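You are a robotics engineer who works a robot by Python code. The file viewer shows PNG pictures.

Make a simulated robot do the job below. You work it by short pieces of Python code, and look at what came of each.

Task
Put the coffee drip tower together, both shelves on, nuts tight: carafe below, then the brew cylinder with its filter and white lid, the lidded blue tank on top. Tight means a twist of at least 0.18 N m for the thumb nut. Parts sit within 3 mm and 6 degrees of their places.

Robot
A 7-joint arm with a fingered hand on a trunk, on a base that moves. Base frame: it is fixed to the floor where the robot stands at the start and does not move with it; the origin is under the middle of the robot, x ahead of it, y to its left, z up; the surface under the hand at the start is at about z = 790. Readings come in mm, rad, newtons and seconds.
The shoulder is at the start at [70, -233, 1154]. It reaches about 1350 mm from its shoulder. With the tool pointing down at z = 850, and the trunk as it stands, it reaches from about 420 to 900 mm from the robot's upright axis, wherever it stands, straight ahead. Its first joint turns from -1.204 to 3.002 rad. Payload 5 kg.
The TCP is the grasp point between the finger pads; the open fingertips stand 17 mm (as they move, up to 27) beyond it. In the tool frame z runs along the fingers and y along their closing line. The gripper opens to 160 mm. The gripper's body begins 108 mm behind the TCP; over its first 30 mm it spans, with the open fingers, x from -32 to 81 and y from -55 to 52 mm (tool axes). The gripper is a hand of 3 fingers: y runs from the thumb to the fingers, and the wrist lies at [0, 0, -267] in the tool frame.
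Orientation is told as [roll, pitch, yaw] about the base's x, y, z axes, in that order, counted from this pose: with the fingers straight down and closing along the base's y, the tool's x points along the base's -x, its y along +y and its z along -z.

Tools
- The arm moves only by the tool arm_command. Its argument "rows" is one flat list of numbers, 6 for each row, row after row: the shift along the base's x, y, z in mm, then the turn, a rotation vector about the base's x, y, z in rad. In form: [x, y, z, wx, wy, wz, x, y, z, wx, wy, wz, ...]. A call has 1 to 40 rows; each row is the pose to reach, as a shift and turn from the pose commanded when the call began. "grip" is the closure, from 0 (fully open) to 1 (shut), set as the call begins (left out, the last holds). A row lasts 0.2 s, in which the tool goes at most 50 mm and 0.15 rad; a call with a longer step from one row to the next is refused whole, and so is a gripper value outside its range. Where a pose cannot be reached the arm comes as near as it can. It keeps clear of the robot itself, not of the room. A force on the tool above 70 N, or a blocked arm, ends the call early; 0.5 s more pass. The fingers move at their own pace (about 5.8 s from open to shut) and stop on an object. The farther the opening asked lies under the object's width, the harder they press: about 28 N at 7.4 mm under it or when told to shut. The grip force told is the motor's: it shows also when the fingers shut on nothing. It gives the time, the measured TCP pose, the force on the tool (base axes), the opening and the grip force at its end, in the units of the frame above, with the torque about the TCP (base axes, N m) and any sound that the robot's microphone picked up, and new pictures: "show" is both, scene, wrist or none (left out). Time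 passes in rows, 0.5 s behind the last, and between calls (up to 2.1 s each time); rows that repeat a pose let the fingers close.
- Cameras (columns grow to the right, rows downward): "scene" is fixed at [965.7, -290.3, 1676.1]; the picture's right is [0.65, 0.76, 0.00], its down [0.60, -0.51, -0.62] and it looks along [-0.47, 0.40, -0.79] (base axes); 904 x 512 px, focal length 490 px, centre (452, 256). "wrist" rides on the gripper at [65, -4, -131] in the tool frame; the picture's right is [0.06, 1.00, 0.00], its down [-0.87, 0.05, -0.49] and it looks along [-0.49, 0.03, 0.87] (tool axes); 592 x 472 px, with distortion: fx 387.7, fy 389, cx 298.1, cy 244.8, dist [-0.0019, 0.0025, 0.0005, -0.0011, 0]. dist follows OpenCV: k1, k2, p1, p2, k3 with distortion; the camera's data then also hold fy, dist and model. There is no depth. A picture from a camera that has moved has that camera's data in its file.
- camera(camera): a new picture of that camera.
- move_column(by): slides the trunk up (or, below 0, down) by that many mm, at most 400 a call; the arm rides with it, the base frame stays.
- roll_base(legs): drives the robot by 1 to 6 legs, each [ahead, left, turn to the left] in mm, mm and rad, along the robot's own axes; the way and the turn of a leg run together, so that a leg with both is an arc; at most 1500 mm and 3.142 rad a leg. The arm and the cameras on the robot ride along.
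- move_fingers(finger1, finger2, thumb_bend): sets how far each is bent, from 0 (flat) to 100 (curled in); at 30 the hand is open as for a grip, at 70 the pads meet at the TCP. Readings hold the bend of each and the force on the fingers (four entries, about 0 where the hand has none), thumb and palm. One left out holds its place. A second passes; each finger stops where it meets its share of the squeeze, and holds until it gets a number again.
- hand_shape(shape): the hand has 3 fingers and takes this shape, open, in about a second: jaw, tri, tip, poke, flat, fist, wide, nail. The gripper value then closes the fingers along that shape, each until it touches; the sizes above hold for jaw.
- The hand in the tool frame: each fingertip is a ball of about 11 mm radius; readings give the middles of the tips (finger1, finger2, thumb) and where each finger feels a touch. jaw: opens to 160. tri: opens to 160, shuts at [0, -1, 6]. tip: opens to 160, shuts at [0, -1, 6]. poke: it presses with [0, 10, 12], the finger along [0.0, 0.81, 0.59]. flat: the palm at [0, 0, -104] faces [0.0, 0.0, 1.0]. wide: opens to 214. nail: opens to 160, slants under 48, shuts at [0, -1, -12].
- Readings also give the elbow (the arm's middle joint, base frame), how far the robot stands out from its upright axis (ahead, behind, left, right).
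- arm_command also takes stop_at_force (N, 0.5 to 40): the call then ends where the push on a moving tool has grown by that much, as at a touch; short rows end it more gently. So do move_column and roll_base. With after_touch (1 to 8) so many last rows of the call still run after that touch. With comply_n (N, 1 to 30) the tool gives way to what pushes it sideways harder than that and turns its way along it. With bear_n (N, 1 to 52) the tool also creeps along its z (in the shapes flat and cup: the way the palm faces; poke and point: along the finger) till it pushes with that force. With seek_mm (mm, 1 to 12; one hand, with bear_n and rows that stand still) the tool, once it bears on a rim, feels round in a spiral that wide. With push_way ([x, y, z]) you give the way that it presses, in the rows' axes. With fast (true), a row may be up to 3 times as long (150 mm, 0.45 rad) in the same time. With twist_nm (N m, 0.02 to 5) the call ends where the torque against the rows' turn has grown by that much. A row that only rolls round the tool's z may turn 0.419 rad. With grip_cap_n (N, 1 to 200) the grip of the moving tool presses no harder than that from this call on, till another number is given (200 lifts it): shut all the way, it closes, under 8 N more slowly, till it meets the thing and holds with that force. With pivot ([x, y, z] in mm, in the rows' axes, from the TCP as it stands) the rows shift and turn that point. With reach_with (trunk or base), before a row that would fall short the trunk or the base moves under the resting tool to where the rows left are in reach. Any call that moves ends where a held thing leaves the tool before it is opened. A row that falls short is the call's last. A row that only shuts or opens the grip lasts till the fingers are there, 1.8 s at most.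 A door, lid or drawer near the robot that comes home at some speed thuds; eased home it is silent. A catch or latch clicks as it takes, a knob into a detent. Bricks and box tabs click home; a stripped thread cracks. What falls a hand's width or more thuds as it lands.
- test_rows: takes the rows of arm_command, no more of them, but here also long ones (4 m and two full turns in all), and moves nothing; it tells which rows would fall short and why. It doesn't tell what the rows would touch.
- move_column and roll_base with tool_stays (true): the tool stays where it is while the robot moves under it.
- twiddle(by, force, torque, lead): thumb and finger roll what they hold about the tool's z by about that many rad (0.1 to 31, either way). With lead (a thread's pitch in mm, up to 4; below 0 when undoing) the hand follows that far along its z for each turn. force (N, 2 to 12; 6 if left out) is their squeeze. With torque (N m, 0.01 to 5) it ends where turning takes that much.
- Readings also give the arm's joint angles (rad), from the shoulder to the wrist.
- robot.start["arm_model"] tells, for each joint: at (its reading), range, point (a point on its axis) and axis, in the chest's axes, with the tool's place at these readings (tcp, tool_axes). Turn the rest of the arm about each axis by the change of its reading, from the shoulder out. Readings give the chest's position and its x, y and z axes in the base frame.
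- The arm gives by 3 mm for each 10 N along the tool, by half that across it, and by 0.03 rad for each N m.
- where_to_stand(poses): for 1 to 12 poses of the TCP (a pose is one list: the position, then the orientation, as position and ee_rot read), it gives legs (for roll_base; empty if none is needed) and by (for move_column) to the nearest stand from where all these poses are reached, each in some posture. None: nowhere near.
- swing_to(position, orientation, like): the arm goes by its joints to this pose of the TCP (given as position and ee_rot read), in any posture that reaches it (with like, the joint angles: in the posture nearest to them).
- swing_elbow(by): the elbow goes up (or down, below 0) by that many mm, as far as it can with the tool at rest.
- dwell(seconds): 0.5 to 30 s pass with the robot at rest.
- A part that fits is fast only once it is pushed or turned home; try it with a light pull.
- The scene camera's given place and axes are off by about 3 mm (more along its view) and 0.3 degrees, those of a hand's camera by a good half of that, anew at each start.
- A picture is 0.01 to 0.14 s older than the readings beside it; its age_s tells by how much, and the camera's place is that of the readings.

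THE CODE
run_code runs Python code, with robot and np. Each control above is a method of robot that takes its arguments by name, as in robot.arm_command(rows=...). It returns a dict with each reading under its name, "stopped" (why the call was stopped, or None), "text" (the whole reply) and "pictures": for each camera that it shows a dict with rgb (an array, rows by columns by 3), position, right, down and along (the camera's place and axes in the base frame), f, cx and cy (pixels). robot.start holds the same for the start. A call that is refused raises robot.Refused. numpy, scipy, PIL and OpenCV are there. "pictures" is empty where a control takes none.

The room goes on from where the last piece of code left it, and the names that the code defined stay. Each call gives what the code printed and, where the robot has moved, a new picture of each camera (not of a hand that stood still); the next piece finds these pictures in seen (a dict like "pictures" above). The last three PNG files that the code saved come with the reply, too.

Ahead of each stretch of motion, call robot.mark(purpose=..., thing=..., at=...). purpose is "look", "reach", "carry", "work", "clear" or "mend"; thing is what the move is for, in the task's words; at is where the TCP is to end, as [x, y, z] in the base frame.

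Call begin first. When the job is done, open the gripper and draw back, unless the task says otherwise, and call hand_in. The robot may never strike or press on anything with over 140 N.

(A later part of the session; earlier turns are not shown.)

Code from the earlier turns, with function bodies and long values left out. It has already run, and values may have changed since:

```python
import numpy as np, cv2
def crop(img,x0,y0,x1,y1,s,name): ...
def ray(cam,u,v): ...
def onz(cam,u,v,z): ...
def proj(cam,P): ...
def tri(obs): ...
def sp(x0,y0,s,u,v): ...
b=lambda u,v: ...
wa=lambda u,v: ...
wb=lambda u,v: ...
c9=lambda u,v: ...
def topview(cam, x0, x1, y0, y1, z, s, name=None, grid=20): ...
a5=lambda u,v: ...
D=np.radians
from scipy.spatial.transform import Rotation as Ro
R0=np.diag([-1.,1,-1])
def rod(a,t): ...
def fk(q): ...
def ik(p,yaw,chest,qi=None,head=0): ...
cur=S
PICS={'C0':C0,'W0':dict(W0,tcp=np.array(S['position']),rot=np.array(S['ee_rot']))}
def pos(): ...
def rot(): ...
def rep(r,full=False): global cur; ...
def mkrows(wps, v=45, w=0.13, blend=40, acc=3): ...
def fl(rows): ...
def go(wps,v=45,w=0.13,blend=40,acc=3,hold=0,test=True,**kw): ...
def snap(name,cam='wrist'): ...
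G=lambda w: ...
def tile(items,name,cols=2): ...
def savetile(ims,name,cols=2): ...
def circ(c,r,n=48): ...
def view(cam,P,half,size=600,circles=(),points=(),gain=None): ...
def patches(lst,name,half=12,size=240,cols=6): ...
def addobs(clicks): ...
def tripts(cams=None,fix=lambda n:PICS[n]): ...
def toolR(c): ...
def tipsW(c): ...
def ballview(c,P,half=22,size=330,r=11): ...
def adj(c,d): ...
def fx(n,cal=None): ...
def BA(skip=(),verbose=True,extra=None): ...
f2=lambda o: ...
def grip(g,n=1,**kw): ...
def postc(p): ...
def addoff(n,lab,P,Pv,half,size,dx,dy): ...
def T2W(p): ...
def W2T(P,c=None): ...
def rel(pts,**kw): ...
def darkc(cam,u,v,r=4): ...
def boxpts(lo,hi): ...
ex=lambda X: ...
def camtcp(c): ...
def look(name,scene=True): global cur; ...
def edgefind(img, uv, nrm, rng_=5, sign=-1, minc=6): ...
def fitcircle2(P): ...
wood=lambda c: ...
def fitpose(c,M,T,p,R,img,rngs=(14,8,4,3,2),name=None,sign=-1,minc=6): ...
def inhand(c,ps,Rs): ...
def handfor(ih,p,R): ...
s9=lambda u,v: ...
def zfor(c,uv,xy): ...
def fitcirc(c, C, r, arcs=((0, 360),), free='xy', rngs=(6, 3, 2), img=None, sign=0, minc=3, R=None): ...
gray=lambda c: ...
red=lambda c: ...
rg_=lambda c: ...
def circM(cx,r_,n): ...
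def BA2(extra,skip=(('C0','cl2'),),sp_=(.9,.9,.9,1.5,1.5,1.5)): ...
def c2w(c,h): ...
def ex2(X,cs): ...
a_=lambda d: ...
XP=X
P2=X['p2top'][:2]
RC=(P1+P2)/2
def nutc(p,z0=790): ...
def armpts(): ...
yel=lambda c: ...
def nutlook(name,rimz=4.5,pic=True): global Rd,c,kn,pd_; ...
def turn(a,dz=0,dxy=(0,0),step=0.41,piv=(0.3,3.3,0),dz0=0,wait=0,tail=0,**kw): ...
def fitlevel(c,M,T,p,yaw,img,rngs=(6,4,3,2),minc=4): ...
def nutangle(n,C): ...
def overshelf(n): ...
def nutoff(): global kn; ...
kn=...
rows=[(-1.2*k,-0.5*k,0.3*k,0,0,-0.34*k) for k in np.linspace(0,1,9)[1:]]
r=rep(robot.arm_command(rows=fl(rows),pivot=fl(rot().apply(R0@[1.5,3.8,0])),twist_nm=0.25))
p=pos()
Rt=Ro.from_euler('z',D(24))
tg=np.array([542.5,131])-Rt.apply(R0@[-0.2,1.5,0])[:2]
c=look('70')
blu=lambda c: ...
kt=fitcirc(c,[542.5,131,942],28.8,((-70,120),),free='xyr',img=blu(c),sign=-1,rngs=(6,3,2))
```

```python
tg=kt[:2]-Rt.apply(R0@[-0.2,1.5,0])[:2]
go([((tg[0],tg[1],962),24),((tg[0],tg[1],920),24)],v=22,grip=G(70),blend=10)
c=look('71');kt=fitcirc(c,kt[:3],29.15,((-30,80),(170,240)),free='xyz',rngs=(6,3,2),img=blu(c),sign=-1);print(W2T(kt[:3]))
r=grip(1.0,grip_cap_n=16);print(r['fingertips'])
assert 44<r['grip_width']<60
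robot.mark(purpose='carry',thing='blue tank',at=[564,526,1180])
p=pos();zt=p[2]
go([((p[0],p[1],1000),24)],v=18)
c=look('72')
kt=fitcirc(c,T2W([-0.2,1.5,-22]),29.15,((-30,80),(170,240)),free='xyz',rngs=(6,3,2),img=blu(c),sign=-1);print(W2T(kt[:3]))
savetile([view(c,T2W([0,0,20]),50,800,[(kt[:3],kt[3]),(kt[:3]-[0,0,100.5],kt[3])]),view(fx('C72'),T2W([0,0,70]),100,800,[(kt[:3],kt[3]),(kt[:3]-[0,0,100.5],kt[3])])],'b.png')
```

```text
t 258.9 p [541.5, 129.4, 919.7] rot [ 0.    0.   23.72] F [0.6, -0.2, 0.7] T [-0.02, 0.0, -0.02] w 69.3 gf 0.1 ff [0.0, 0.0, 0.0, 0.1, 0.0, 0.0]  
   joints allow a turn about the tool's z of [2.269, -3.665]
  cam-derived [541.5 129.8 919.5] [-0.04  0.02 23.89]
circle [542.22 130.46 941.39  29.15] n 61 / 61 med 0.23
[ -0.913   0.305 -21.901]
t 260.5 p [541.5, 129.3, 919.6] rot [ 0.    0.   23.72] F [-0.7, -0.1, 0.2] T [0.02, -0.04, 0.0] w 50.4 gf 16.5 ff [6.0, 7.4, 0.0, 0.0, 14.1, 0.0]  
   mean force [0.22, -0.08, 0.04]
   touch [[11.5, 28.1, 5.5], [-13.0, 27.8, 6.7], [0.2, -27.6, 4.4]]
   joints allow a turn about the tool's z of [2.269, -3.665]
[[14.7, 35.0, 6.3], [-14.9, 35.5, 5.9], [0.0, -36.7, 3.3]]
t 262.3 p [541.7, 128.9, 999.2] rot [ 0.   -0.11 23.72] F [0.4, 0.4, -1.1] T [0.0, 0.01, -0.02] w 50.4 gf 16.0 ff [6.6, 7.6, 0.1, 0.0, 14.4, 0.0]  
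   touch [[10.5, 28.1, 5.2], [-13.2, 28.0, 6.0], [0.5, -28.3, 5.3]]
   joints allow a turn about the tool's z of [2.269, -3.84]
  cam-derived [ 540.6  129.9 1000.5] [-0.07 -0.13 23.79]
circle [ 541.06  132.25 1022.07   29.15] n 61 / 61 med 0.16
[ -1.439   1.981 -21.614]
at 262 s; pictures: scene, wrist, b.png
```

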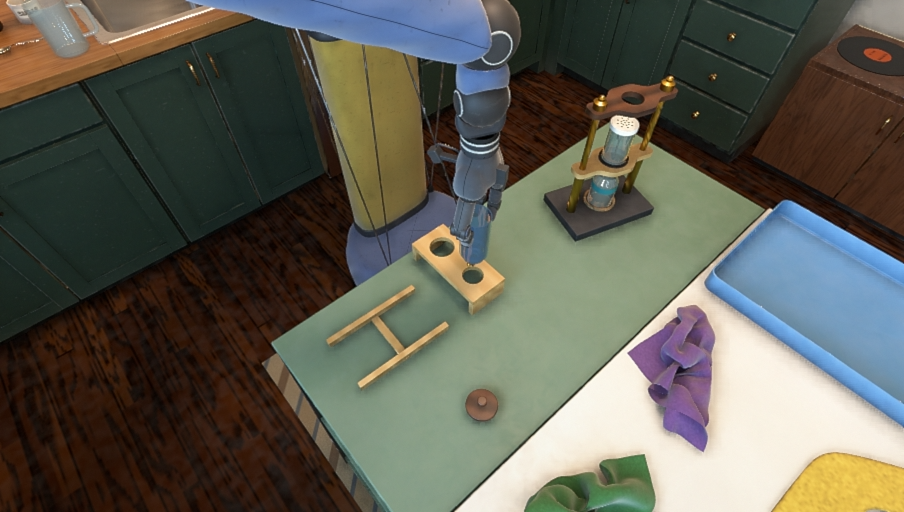

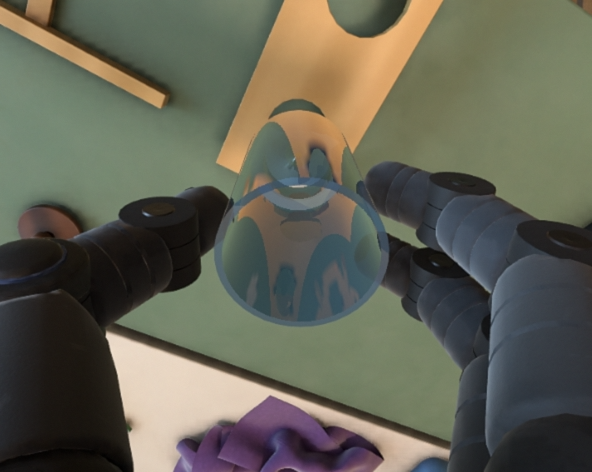

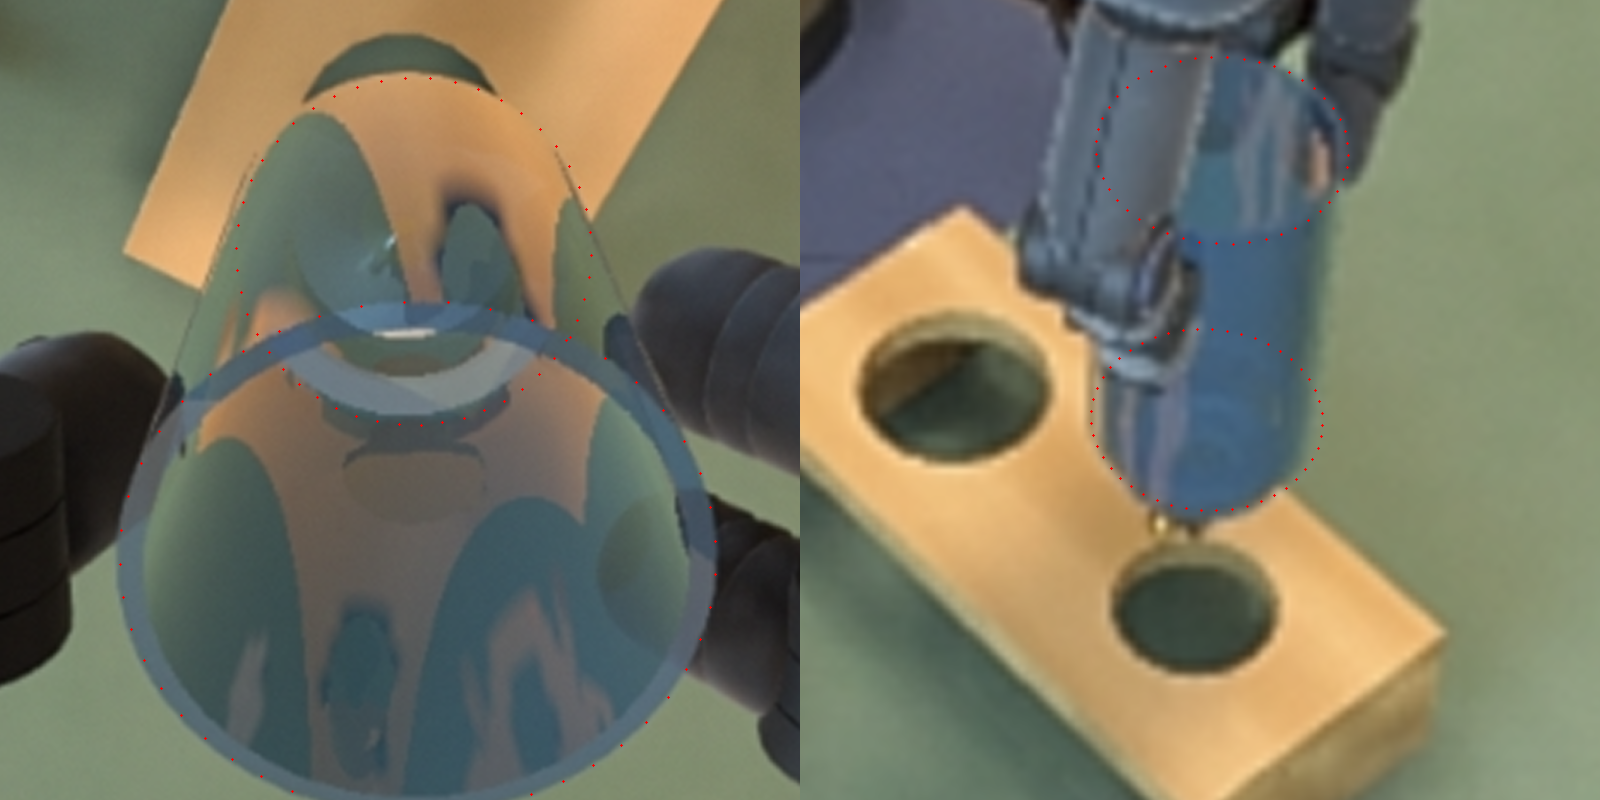

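```python
Rt=Ro.from_euler('z',D(72));tg=RC+[-.3,0]-Rt.apply(R0@[-0.6,1.3,0])[:2];p=pos()
go([((p[0],p[1]+15,1060),27),((548,370,1290),None),((tg[0],tg[1],1295),Rt),((tg[0],tg[1],1238),Rt)],blend=50,v=40,acc=4)
c=look('73');x=overshelf('W73')
kt=fitcirc(c,T2W([-1.4,2,-21.6]),29.15,((20,130),(220,290)),free='xy',rngs=(3,2),img=blu(c),sign=-1);print(W2T(kt[:3]))
b0=T2W([-0.6,1.3,79]);print(b0,x[:2]-b0[:2])
savetile([view(c,T2W([0,0,60]),55,800,[(kt[:3],kt[3]),(b0,kt[3]),(x[:3],22.74)]),view(fx('C73'),T2W([0,0,100]),100,800,[(b0,kt[3])])],'b.png')
```

```text
t 266.4 p [563.9, 523.7, 1236.1] rot [ 0.    0.29 72.31] F [-1.2, -0.2, -2.4] T [0.02, 0.01, 0.01] w 50.4 gf 16.0 ff [6.5, 7.4, 0.0, 0.0, 14.4, 0.1]  
   touch [[10.7, 27.8, 6.3], [-13.5, 28.4, 5.2], [0.3, -27.6, 3.7]]
   joints allow a turn about the tool's z of [2.618, -3.665]
  cam-derived [ 566.   524.  1236.6] [-0.01  0.3  72.31]
W73 shelf [ 563.11  525.78 1100.98] tcp over shelf 135.59
circle [ 564.83  526.09 1258.16   29.15] n 58 / 61 med 0.16
[ -1.561   1.715 -21.601]
[ 564.794  524.538 1157.57 ] [-1.679  1.242]
at 266 s; pictures: scene, wrist, b.png
```

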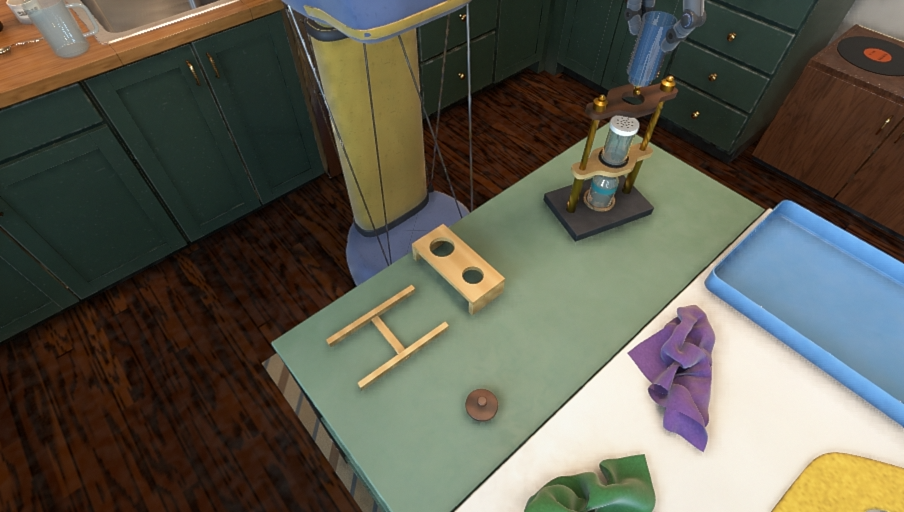

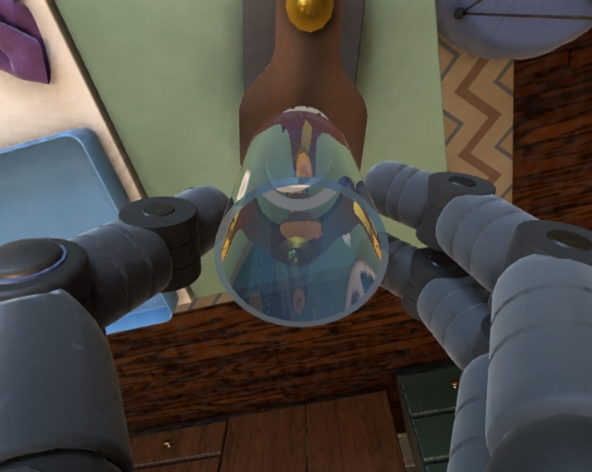

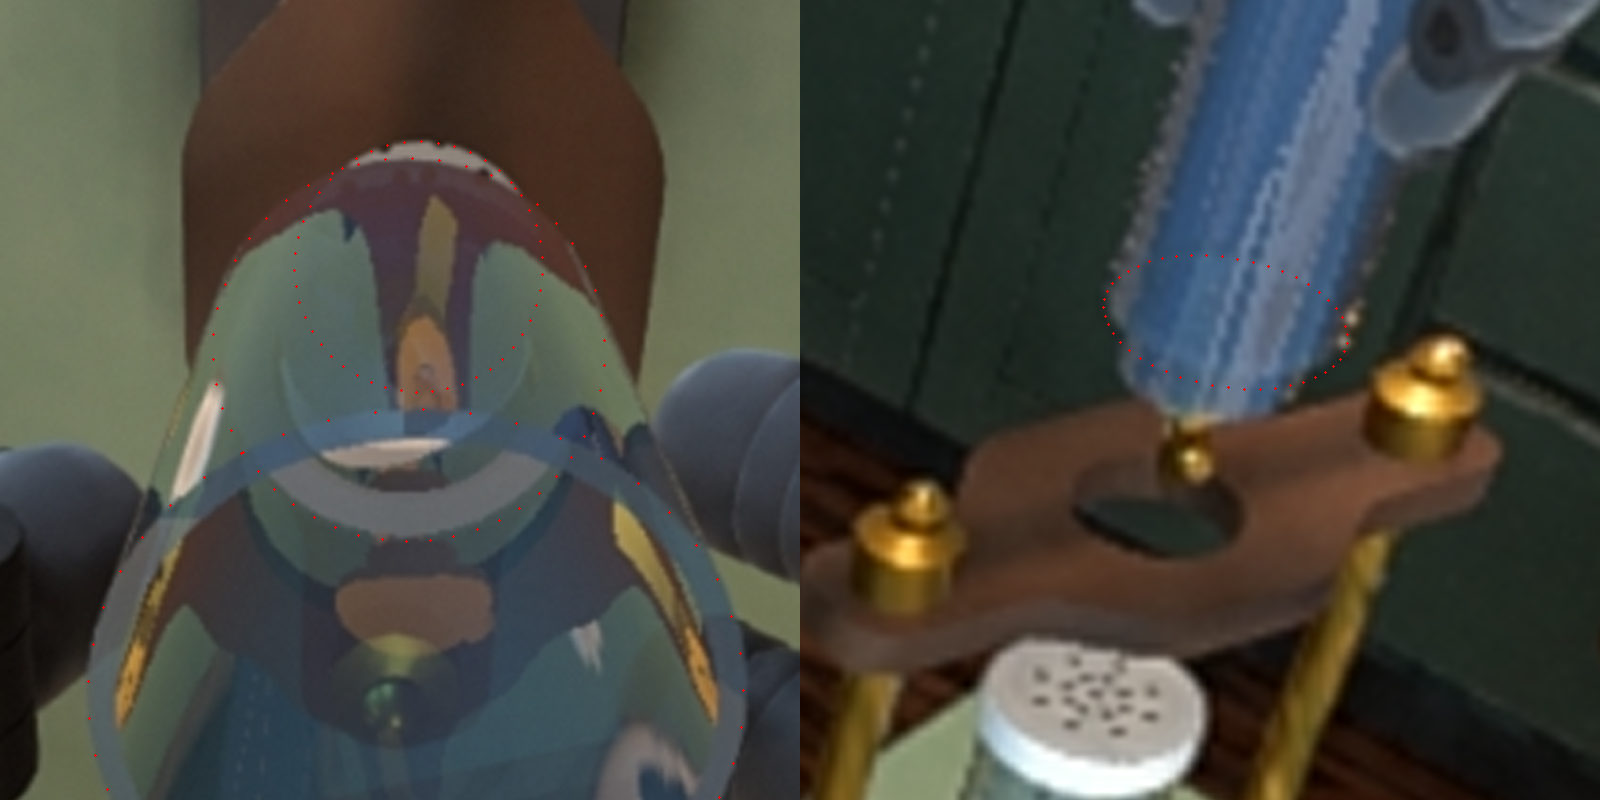

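```python
r=rel([(-0.9,0.7,-5),(-1.7,1.2,-14),(-1.7,1.2,-24),(-1.7,1.2,-31),(-1.7,1.2,-34)])
c=look('74');x=overshelf('W74');b0=T2W([-0.7,1.2,79]);d=x[:2]-b0[:2];print(b0,d)
assert np.linalg.norm(d)<2.5
zs=[-1.5,-3.5,-5.5,-7.5,-9.5,-12,-15,-18,-20,-21.5,-23,-24.5,-26,-27.5]
r=rel([(d[0],d[1],z) for z in zs],stop_at_force=5)
c=look('75');x=overshelf('W75');b0=T2W([-0.7,1.2,79]);print(b0)
crop(PICS['C75']['rgb'],560,0,720,170,6,'b.png')
```

```text
t 267.6 p [562.5, 527.7, 1201.6] rot [ 0.    0.29 72.31] F [-0.6, -0.6, -1.8] T [0.02, 0.02, 0.01] w 50.4 gf 16.3 ff [6.4, 7.5, 0.0, 0.0, 14.4, 0.0]  
   touch [[11.0, 27.7, 6.0], [-12.2, 28.1, 6.2], [-0.2, -28.1, 3.9]]
   joints allow a turn about the tool's z of [2.618, -3.665]
  cam-derived [ 561.9  527.  1202.9] [ 0.09  0.3  72.38]
W74 shelf [ 561.43  526.73 1100.7 ] tcp over shelf 102.18
[ 560.703  527.637 1123.881] [ 0.73  -0.911]
t 271.1 p [563.0, 524.9, 1178.8] rot [ 0.    0.29 72.31] F [0.5, -0.3, -0.4] T [-0.01, -0.01, 0.02] w 50.9 gf 15.6 ff [6.9, 8.3, 0.1, 0.1, 15.7, 0.0] STOP: stopped in row 14: the force on the tool changed by as much as was asked; the commanded pose now lies on the row's line, as far along as the tool got
   touch [[10.4, 28.5, 6.5], [-12.2, 27.0, 5.9], [-0.2, -28.0, 3.6]]
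   joints allow a turn about the tool's z of [2.618, -3.665]
   stopped in row 14 the force on the tool changed by as much as was asked; the commanded pose now lies on the row's line, as far along as the tool got
  cam-derived [ 563.3  525.1 1179.7] [-0.06  0.28 72.35]
W75 shelf [ 561.82  526.11 1102.13] tcp over shelf 77.56
[ 562.37   525.726 1100.687]
at 271 s; pictures: scene, wrist, b.png
```

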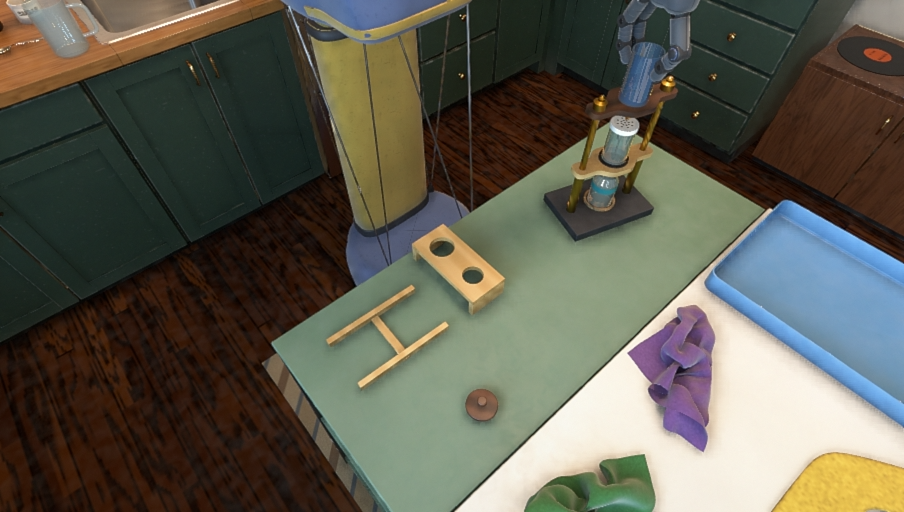

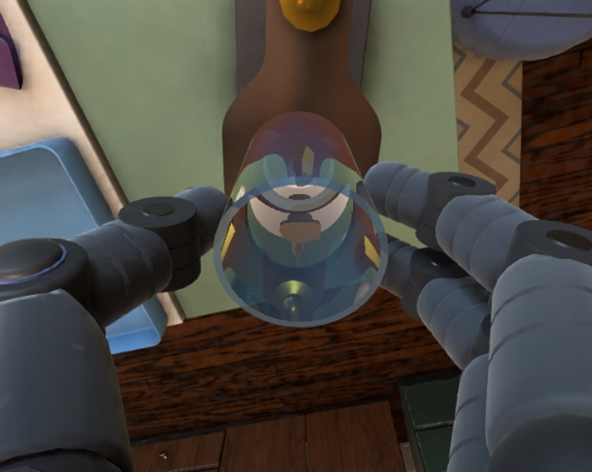

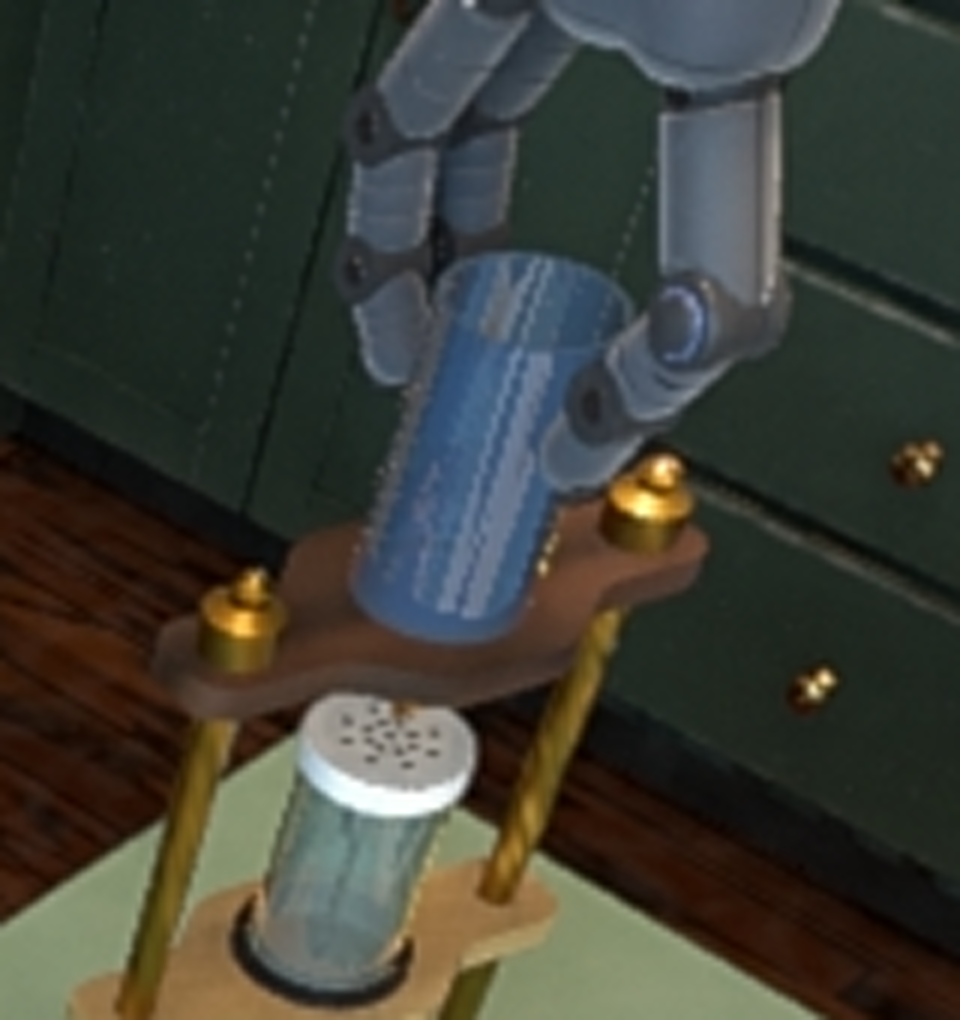

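```python
robot.mark(purpose='clear',thing='blue tank',at=[584,591,1178])
grip(G(76))
p=pos();u=np.array([np.cos(D(72.3)),np.sin(D(72.3)),0])
go([(p+66*u+[0,0,-3],72.3)],v=25)
robot.mark(purpose='reach',thing='thumb nut',at=[591,603,1122])
Rt=Ro.from_euler('z',D(80));tg=P2-Rt.apply(R0@[1.3,3.8,0])[:2]
go([((tg[0],tg[1],1165),79),((tg[0],tg[1],1134),80)],v=12,blend=12,grip=G(40))
c=look('76')
kn=fitcirc(c,[*P2,1115.8],13.25,free='xyz',img=yel(c),sign=-1,rngs=(8,4,2));print(W2T(kn[:3]));nutangle('W76',kn[:3])
savetile([view(c,kn[:3],30,600,[(kn[:3],kn[3])]),view(fx('C76'),(*P2,1150),90,600)],'b.png')
```

```text
t 272.3 p [562.9, 525.1, 1178.6] rot [-0.11  0.29 72.31] F [-0.7, -1.0, 0.5] T [0.01, 0.0, -0.02] w 74.8 gf 0.0 ff [0.0, 0.1, 0.0, 0.0, 0.0, 0.1]  
   mean force [0.18, -0.56, 0.04]
   joints allow a turn about the tool's z of [2.618, -3.665]
t 273.6 p [584.6, 588.3, 1175.7] rot [-0.17 -0.11 72.31] F [0.1, 0.2, -0.4] T [0.01, 0.03, 0.01] w 75.0 gf 0.0 ff [0.0, 0.1, 0.0, 0.0, 0.1, 0.1]  
   joints allow a turn about the tool's z of [2.618, -3.665]
t 275.4 p [589.6, 603.5, 1132.7] rot [ 0.4  -0.06 79.98] F [1.0, -0.9, 0.6] T [-0.01, -0.02, 0.0] w 39.3 gf 0.0 ff [0.1, 0.0, 0.0, 0.0, 0.0, 0.0]  
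   joints allow a turn about the tool's z of [2.793, -3.491]
  cam-derived [ 590.5  602.5 1133.9] [ 0.42 -0.08 80.2 ]
circle [ 586.05  602.33 1116.37   13.25] n 120 / 120 med 0.24
[ 0.937  4.229 17.601]
W76 vertex angle 16.0 amp 0.16
at 275 s; pictures: scene, wrist, b.png
```

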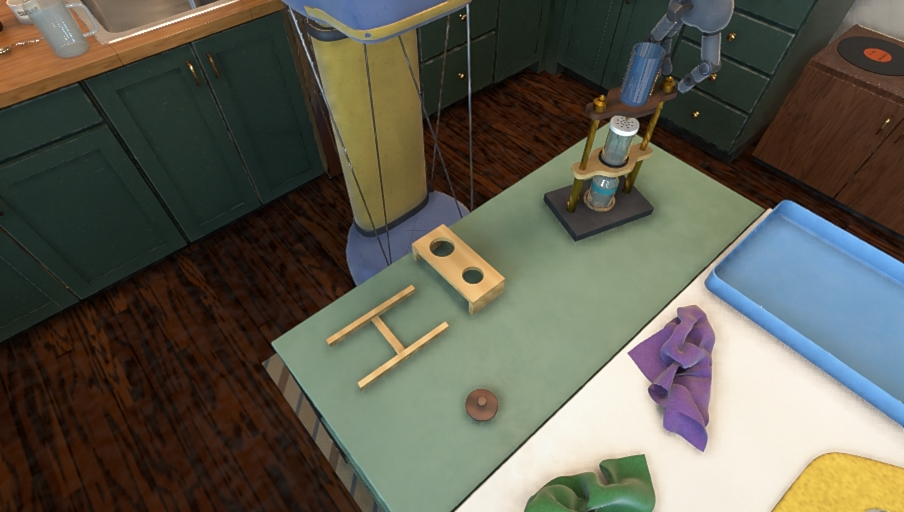

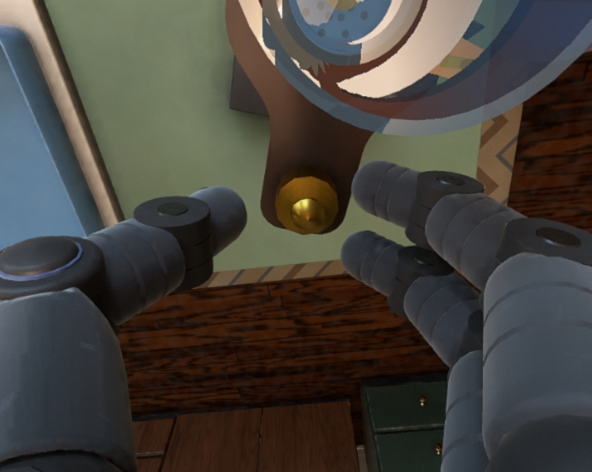

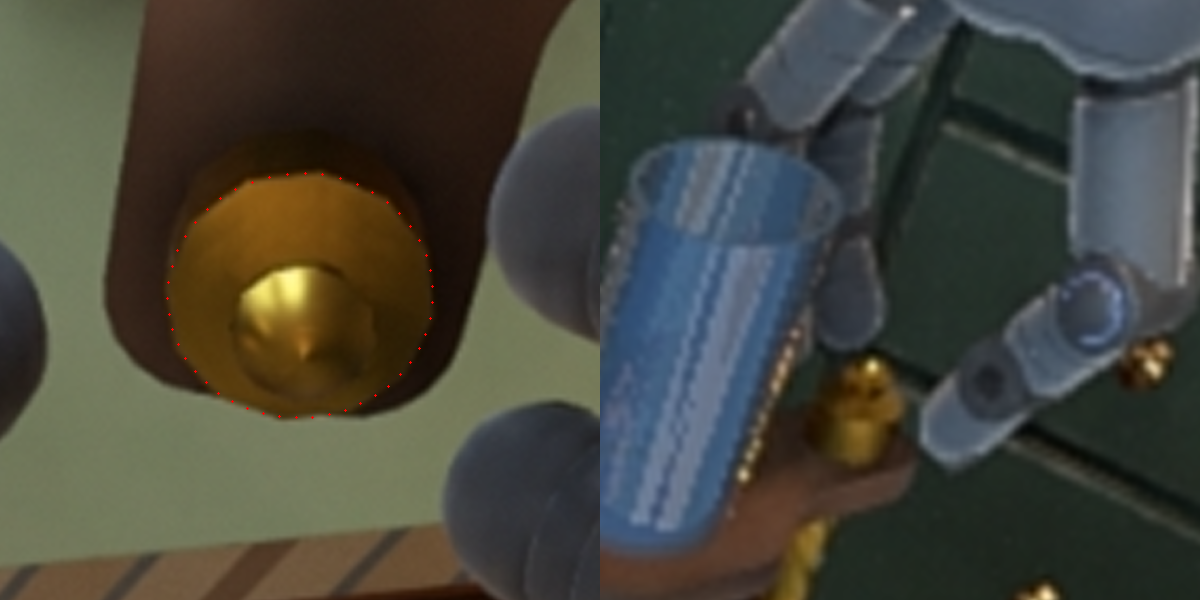

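```python
d=rot().apply(R0@[-0.3,0.4,0])
r=rel([(d[0],d[1],z) for z in (-4,-9,-11.6,-11.6,-11.6,-11.6)],grip=1.0,grip_cap_n=25);print(r['fingertips'])
c=look('77');y=80
kn=fitcirc(c,T2W([1.3,3.8,6]),13.25,((y-45,y+35),(y+150,y+230)),free='xy',img=yel(c),sign=-1,rngs=(5,3,2));t=W2T(kn[:3]);print(t);nutangle('W77',kn[:3])
robot.mark(purpose='work',thing='thumb nut',at=[591,603,1122])
rows=[(0,0,0,0,0,-0.36*k) for k in np.linspace(0,1,10)[1:]]
r=rep(robot.arm_command(rows=fl(rows),pivot=fl(rot().apply(R0@[t[0],t[1],0])),twist_nm=0.3));print(r['fingertips'])
c=look('78');y=np.degrees(cur['ee_rot'][2])
kn=fitcirc(c,T2W([t[0]-.5,t[1],6]),13.25,((y-45,y+30),(y+160,y+230)),free='xy',img=yel(c),sign=-1,rngs=(7,4,2));print(W2T(kn[:3]));nutangle('W78',kn[:3])
savetile([view(fx(n),kn[:3],25,600,[(kn[:3],kn[3])]) for n in ('W77','W78')],'b.png')
```

```text
t 277.0 p [592.0, 604.1, 1121.2] rot [ 0.4  -0.11 80.21] F [0.8, 1.9, -0.1] T [-0.02, 0.03, 0.06] w 16.8 gf 24.9 ff [11.0, 9.8, 0.1, 0.0, 20.9, 0.1]  
   mean force [0.2, 0.78, 0.24]
   touch [[9.1, 15.3, 6.9], [-9.1, 12.5, 5.7], [1.6, -9.6, 5.6]]
   joints allow a turn about the tool's z of [2.793, -3.491]
[[15.2, 20.0, 5.4], [-15.6, 16.9, 6.6], [0.1, -16.5, 3.8]]
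  cam-derived [ 591.2  604.7 1122.8] [ 0.42 -0.08 80.12]
circle [ 586.27  603.48 1116.86   13.25] n 49 / 54 med 0.29
[2.034 4.597 6.005]
W77 vertex angle 18.7 amp 0.19
t 281.2 p [590.0, 601.6, 1122.8] rot [ 0.17 -0.23 59.7 ] F [-1.4, -1.6, 0.1] T [0.03, -0.06, 0.16] w 16.3 gf 25.5 ff [15.7, 14.4, 0.0, 0.0, 21.2, 0.0]  
   touch [[9.5, 13.8, 4.7], [-9.7, 11.7, 6.0], [-1.5, -9.4, 4.8]]
   joints allow a turn about the tool's z of [2.443, -4.014]
[[14.6, 19.1, 4.9], [-15.2, 17.7, 6.4], [0.1, -16.5, 3.8]]
  cam-derived [ 589.4  601.6 1122.8] [ 0.25 -0.18 59.74]
circle [ 584.9   602.81 1116.86   13.25] n 46 / 49 med 0.24
[1.297 4.484 6.   ]
W78 vertex angle 8.1 amp 0.16
at 281 s; pictures: scene, wrist, b.png
```

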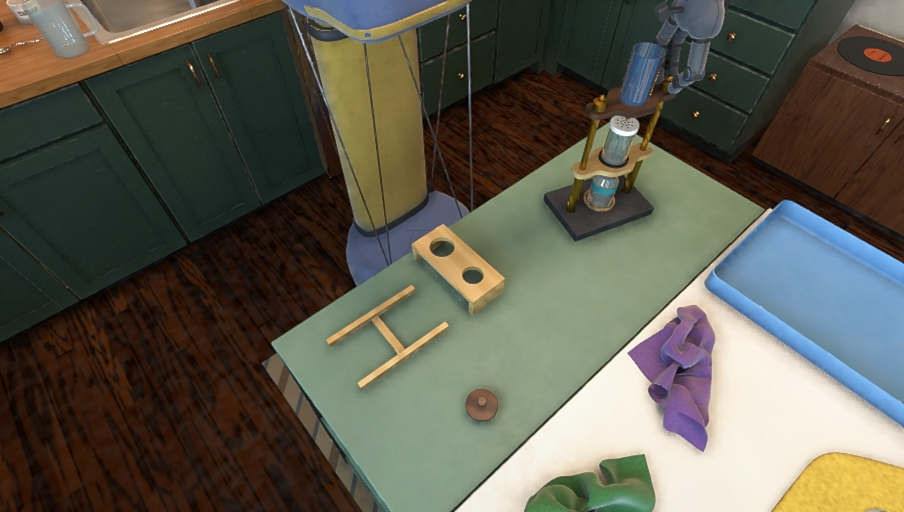

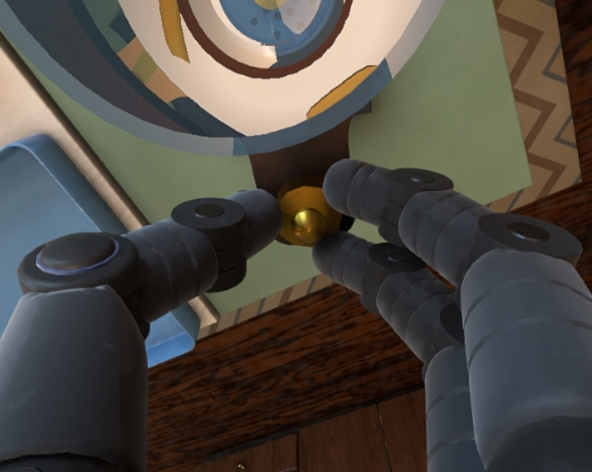

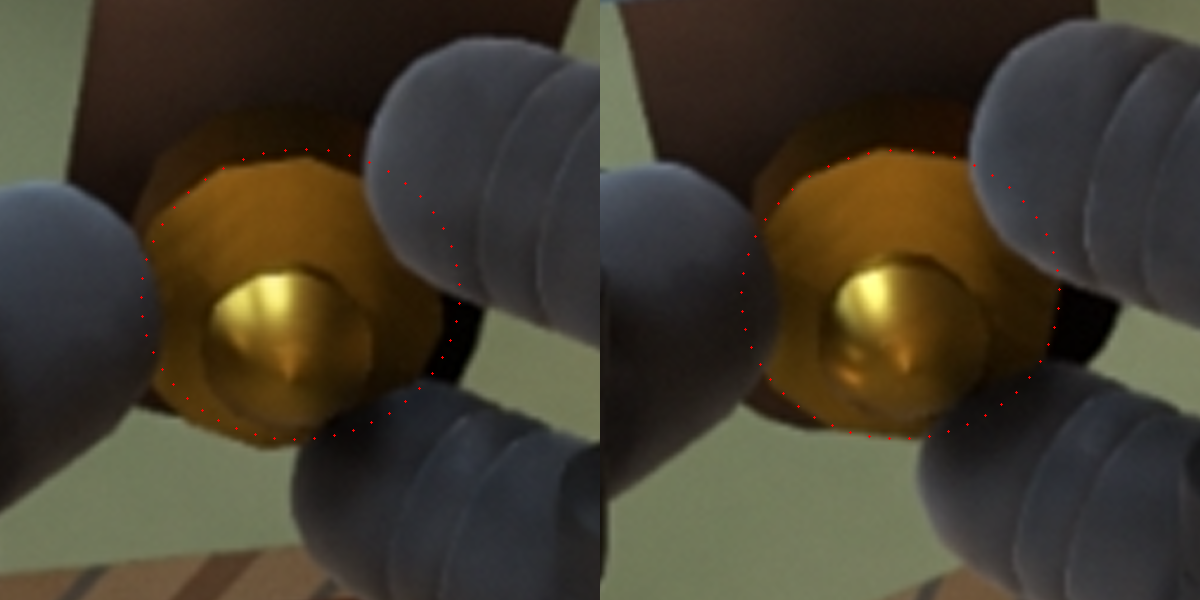

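```python
rows=[(0,0,0,0,0,0)]+[(-0.6*k,-0.6*k,0,0,0,-0.3*k) for k in np.linspace(0,1,7)[1:]]
r=rep(robot.arm_command(rows=fl(rows),pivot=fl(rot().apply(R0@[1.2,4.4,0])),twist_nm=0.18,grip=1.0,grip_cap_n=32));print(r['text'])
c=look('79');y=np.degrees(cur['ee_rot'][2])
kn=fitcirc(c,T2W([0.8,4.4,6]),13.25,((y-45,y+30),(y+160,y+230)),free='xy',img=yel(c),sign=-1,rngs=(7,4,2));print(W2T(kn[:3]));nutangle('W79',kn[:3])
savetile([view(fx(n),kn[:3],25,600,[(kn[:3],kn[3])]) for n in ('W78','W79')],'b.png')
```

```text
t 283.6 p [589.0, 599.4, 1123.8] rot [ 0.   -0.11 42.86] F [2.2, -0.4, 1.6] T [-0.02, -0.07, 0.32] w 16.5 gf 28.5 ff [14.7, 15.7, 0.1, 0.1, 27.2, 0.0]  
   touch [[9.9, 12.3, 5.7], [-10.2, 13.3, 6.8], [1.1, -9.3, 5.7]]
   joints allow a turn about the tool's z of [2.094, -4.189]
time: 283.6
position: [589.0, 599.4, 1123.8]
ee_rot: [0.0, -0.002, 0.748]
ft_force: [2.2, -0.4, 1.6]
wrist_torque: [-0.02, -0.07, 0.32]
grip_width: 16.5
finger_force: 28.5
shape: tip
bend: [67.0, 65.0, 66.0]
finger forces: [14.7, 15.7, 0.1, 0.1, 27.2, 0.0]
fingertips: [[15.0, 16.9, 5.4], [-15.7, 18.1, 7.8], [0.1, -16.5, 3.8]]
touch: [[9.9, 12.3, 5.7], [-10.2, 13.3, 6.8], [1.1, -9.3, 5.7]]
joint angles: [1.97, 0.037, -1.967, 1.674, -1.15, 0.367, 0.894]
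elbow: [495.6, 207.4, 1616.9]
joints allow a turn about the tool's z of: [2.094, -4.189]
trunk travel left (down, up): [-802.0, 138.0]
robot x, y, heading: [-96.8, 420.1, 0.01]
stands out: [747.0, 282.0, 280.0, 318.0]
chest position: [-109.1, 417.0, 1414.9]
chest axes: [[0.9999, 0.0076, 0.0083], [-0.0076, 1.0, 0.0012], [-0.0083, -0.0012, 1.0]]
  cam-derived [ 589.   599.4 1122.6] [ 0.17 -0.12 42.8 ]
circle [ 585.54  602.37 1116.58   13.25] n 47 / 49 med 0.26
[0.529 4.565 6.001]
W79 vertex angle 9.1 amp 0.13
at 284 s; pictures: scene, wrist, b.png
```

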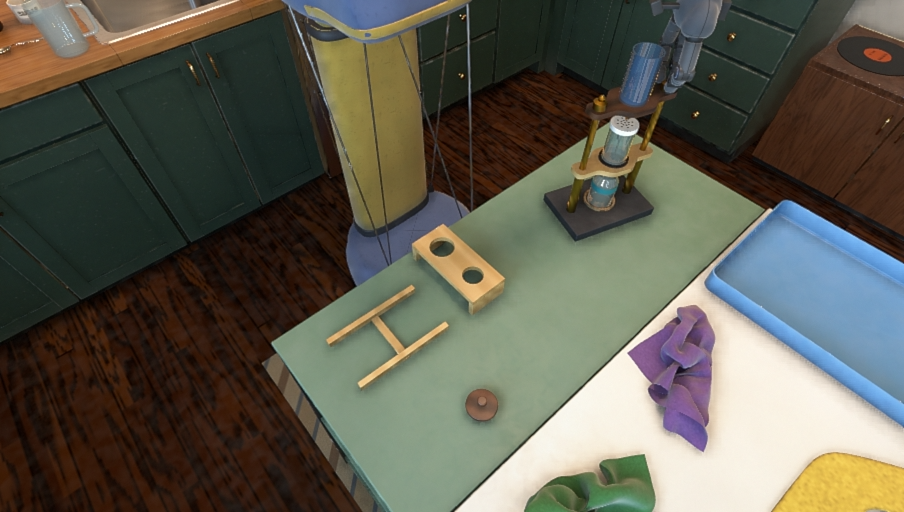

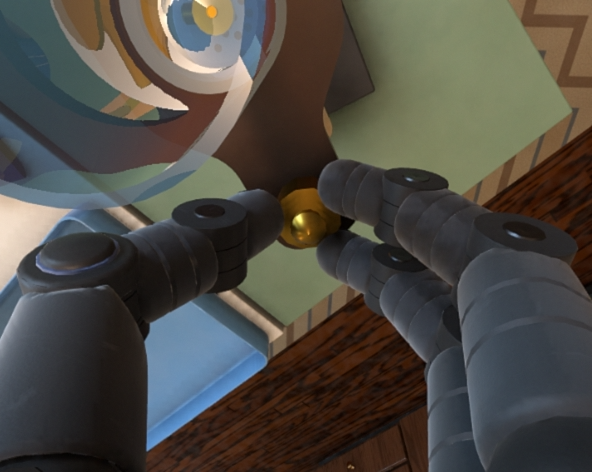

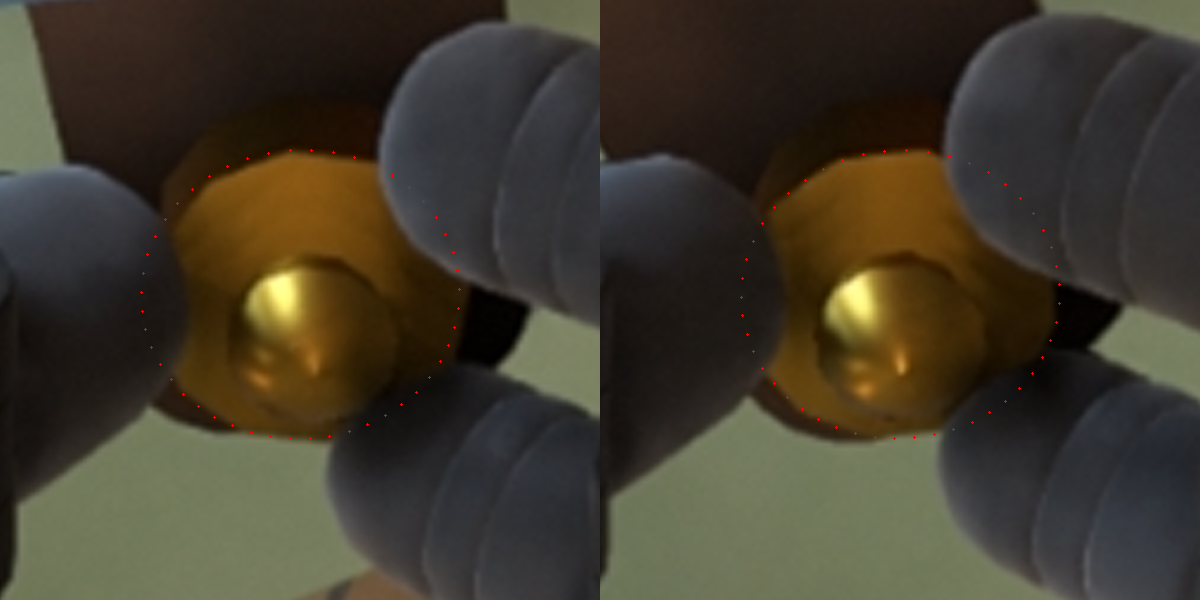

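```python
WL=XP['wknob'][:2];print(XP['wknob'])
cs=[((*WL,821),8),((*WL,803),31),((*WL,797),31),((*WL,790),25)]
savetile([view(fx(n),(*WL,805),45,500,cs,gain=1) for n in ('W10','W38','W19','W72','C6','W64')],'a.png',3)
```

```text
[747.701 -31.504 820.985]
at 284 s; pictures: a.png
```

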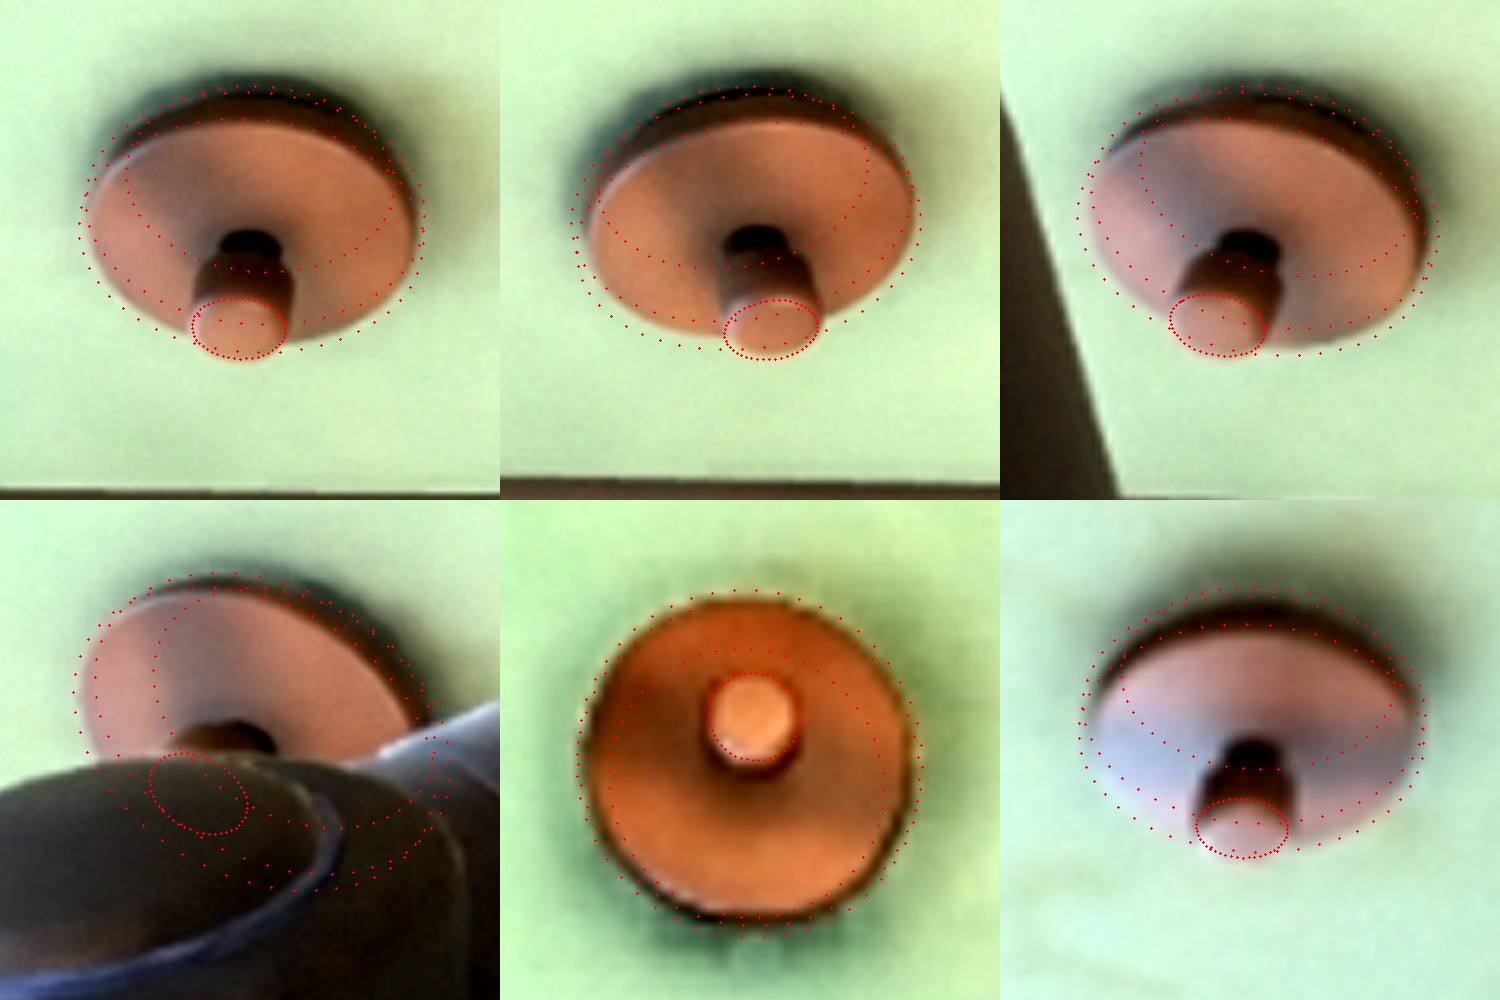

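```python
robot.mark(purpose='clear',thing='thumb nut',at=[592,610,1260])
grip(G(36),grip_cap_n=10)
robot.mark(purpose='reach',thing='tank lid',at=[749,-33,808])
p=pos();Rt=Ro.from_euler('z',D(43));tg=WL-Rt.apply(R0@[-0.3,1.7,0])[:2]
go([((p[0],p[1],1160),43),((p[0]+5,p[1]+10,1255),43)],v=35,blend=20)
c=look('80')
go([((640,430,1260),43),((tg[0],tg[1],990),43),((tg[0],tg[1],850),43)],blend=60,v=45,grip=G(80))
c=look('81')
kw=fitcirc(c,[*WL,802],29.7,free='xyr',img=rg_(c),sign=-1,rngs=(8,4,2))
kk=fitcirc(c,[*kw[:2],821],8.3,free='yzr',img=red(c),sign=-1,rngs=(4,2))
savetile([view(c,kw[:3],42,700,[(kw[:3],kw[3]),(kk[:3],kk[3])]),PICS['W80']['rgb']],'b.png')
```

```text
t 284.8 p [588.5, 599.1, 1123.5] rot [ 0.17 -0.06 42.34] F [0.1, 0.6, -0.4] T [-0.01, 0.03, -0.03] w 36.3 gf 0.1 ff [0.0, 0.0, 0.0, 0.1, 0.1, 0.1]  
   mean force [0.58, 0.6, 0.85]
   joints allow a turn about the tool's z of [2.094, -4.189]
t 286.5 p [594.0, 612.2, 1254.9] rot [ 0.17  0.   42.86] F [0.3, -0.7, -0.6] T [0.02, 0.0, 0.03] w 35.6 gf 0.1 ff [0.0, 0.1, 0.1, 0.0, 0.0, 0.0]  
   joints allow a turn about the tool's z of [2.094, -4.189]
  cam-derived [ 594.6  611.4 1254.7] [ 0.19 -0.11 42.78]
t 291.3 p [748.5, -34.1, 850.7] rot [ 0.06  0.23 43.26] F [-0.4, -0.1, -0.6] T [-0.01, 0.02, -0.02] w 79.7 gf 0.0 ff [0.0, 0.0, 0.1, 0.0, 0.0, 0.1]  
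   joints allow a turn about the tool's z of [3.316, -2.967]
  cam-derived [748.4 -33.7 849.8] [ 0.07  0.18 43.22]
circle [747.29 -31.75 802.    29.87] n 120 / 120 med 0.28
circle [747.29 -33.03 823.63   7.9 ] n 106 / 120 med 0.4
at 291 s; pictures: scene, wrist, b.png
```

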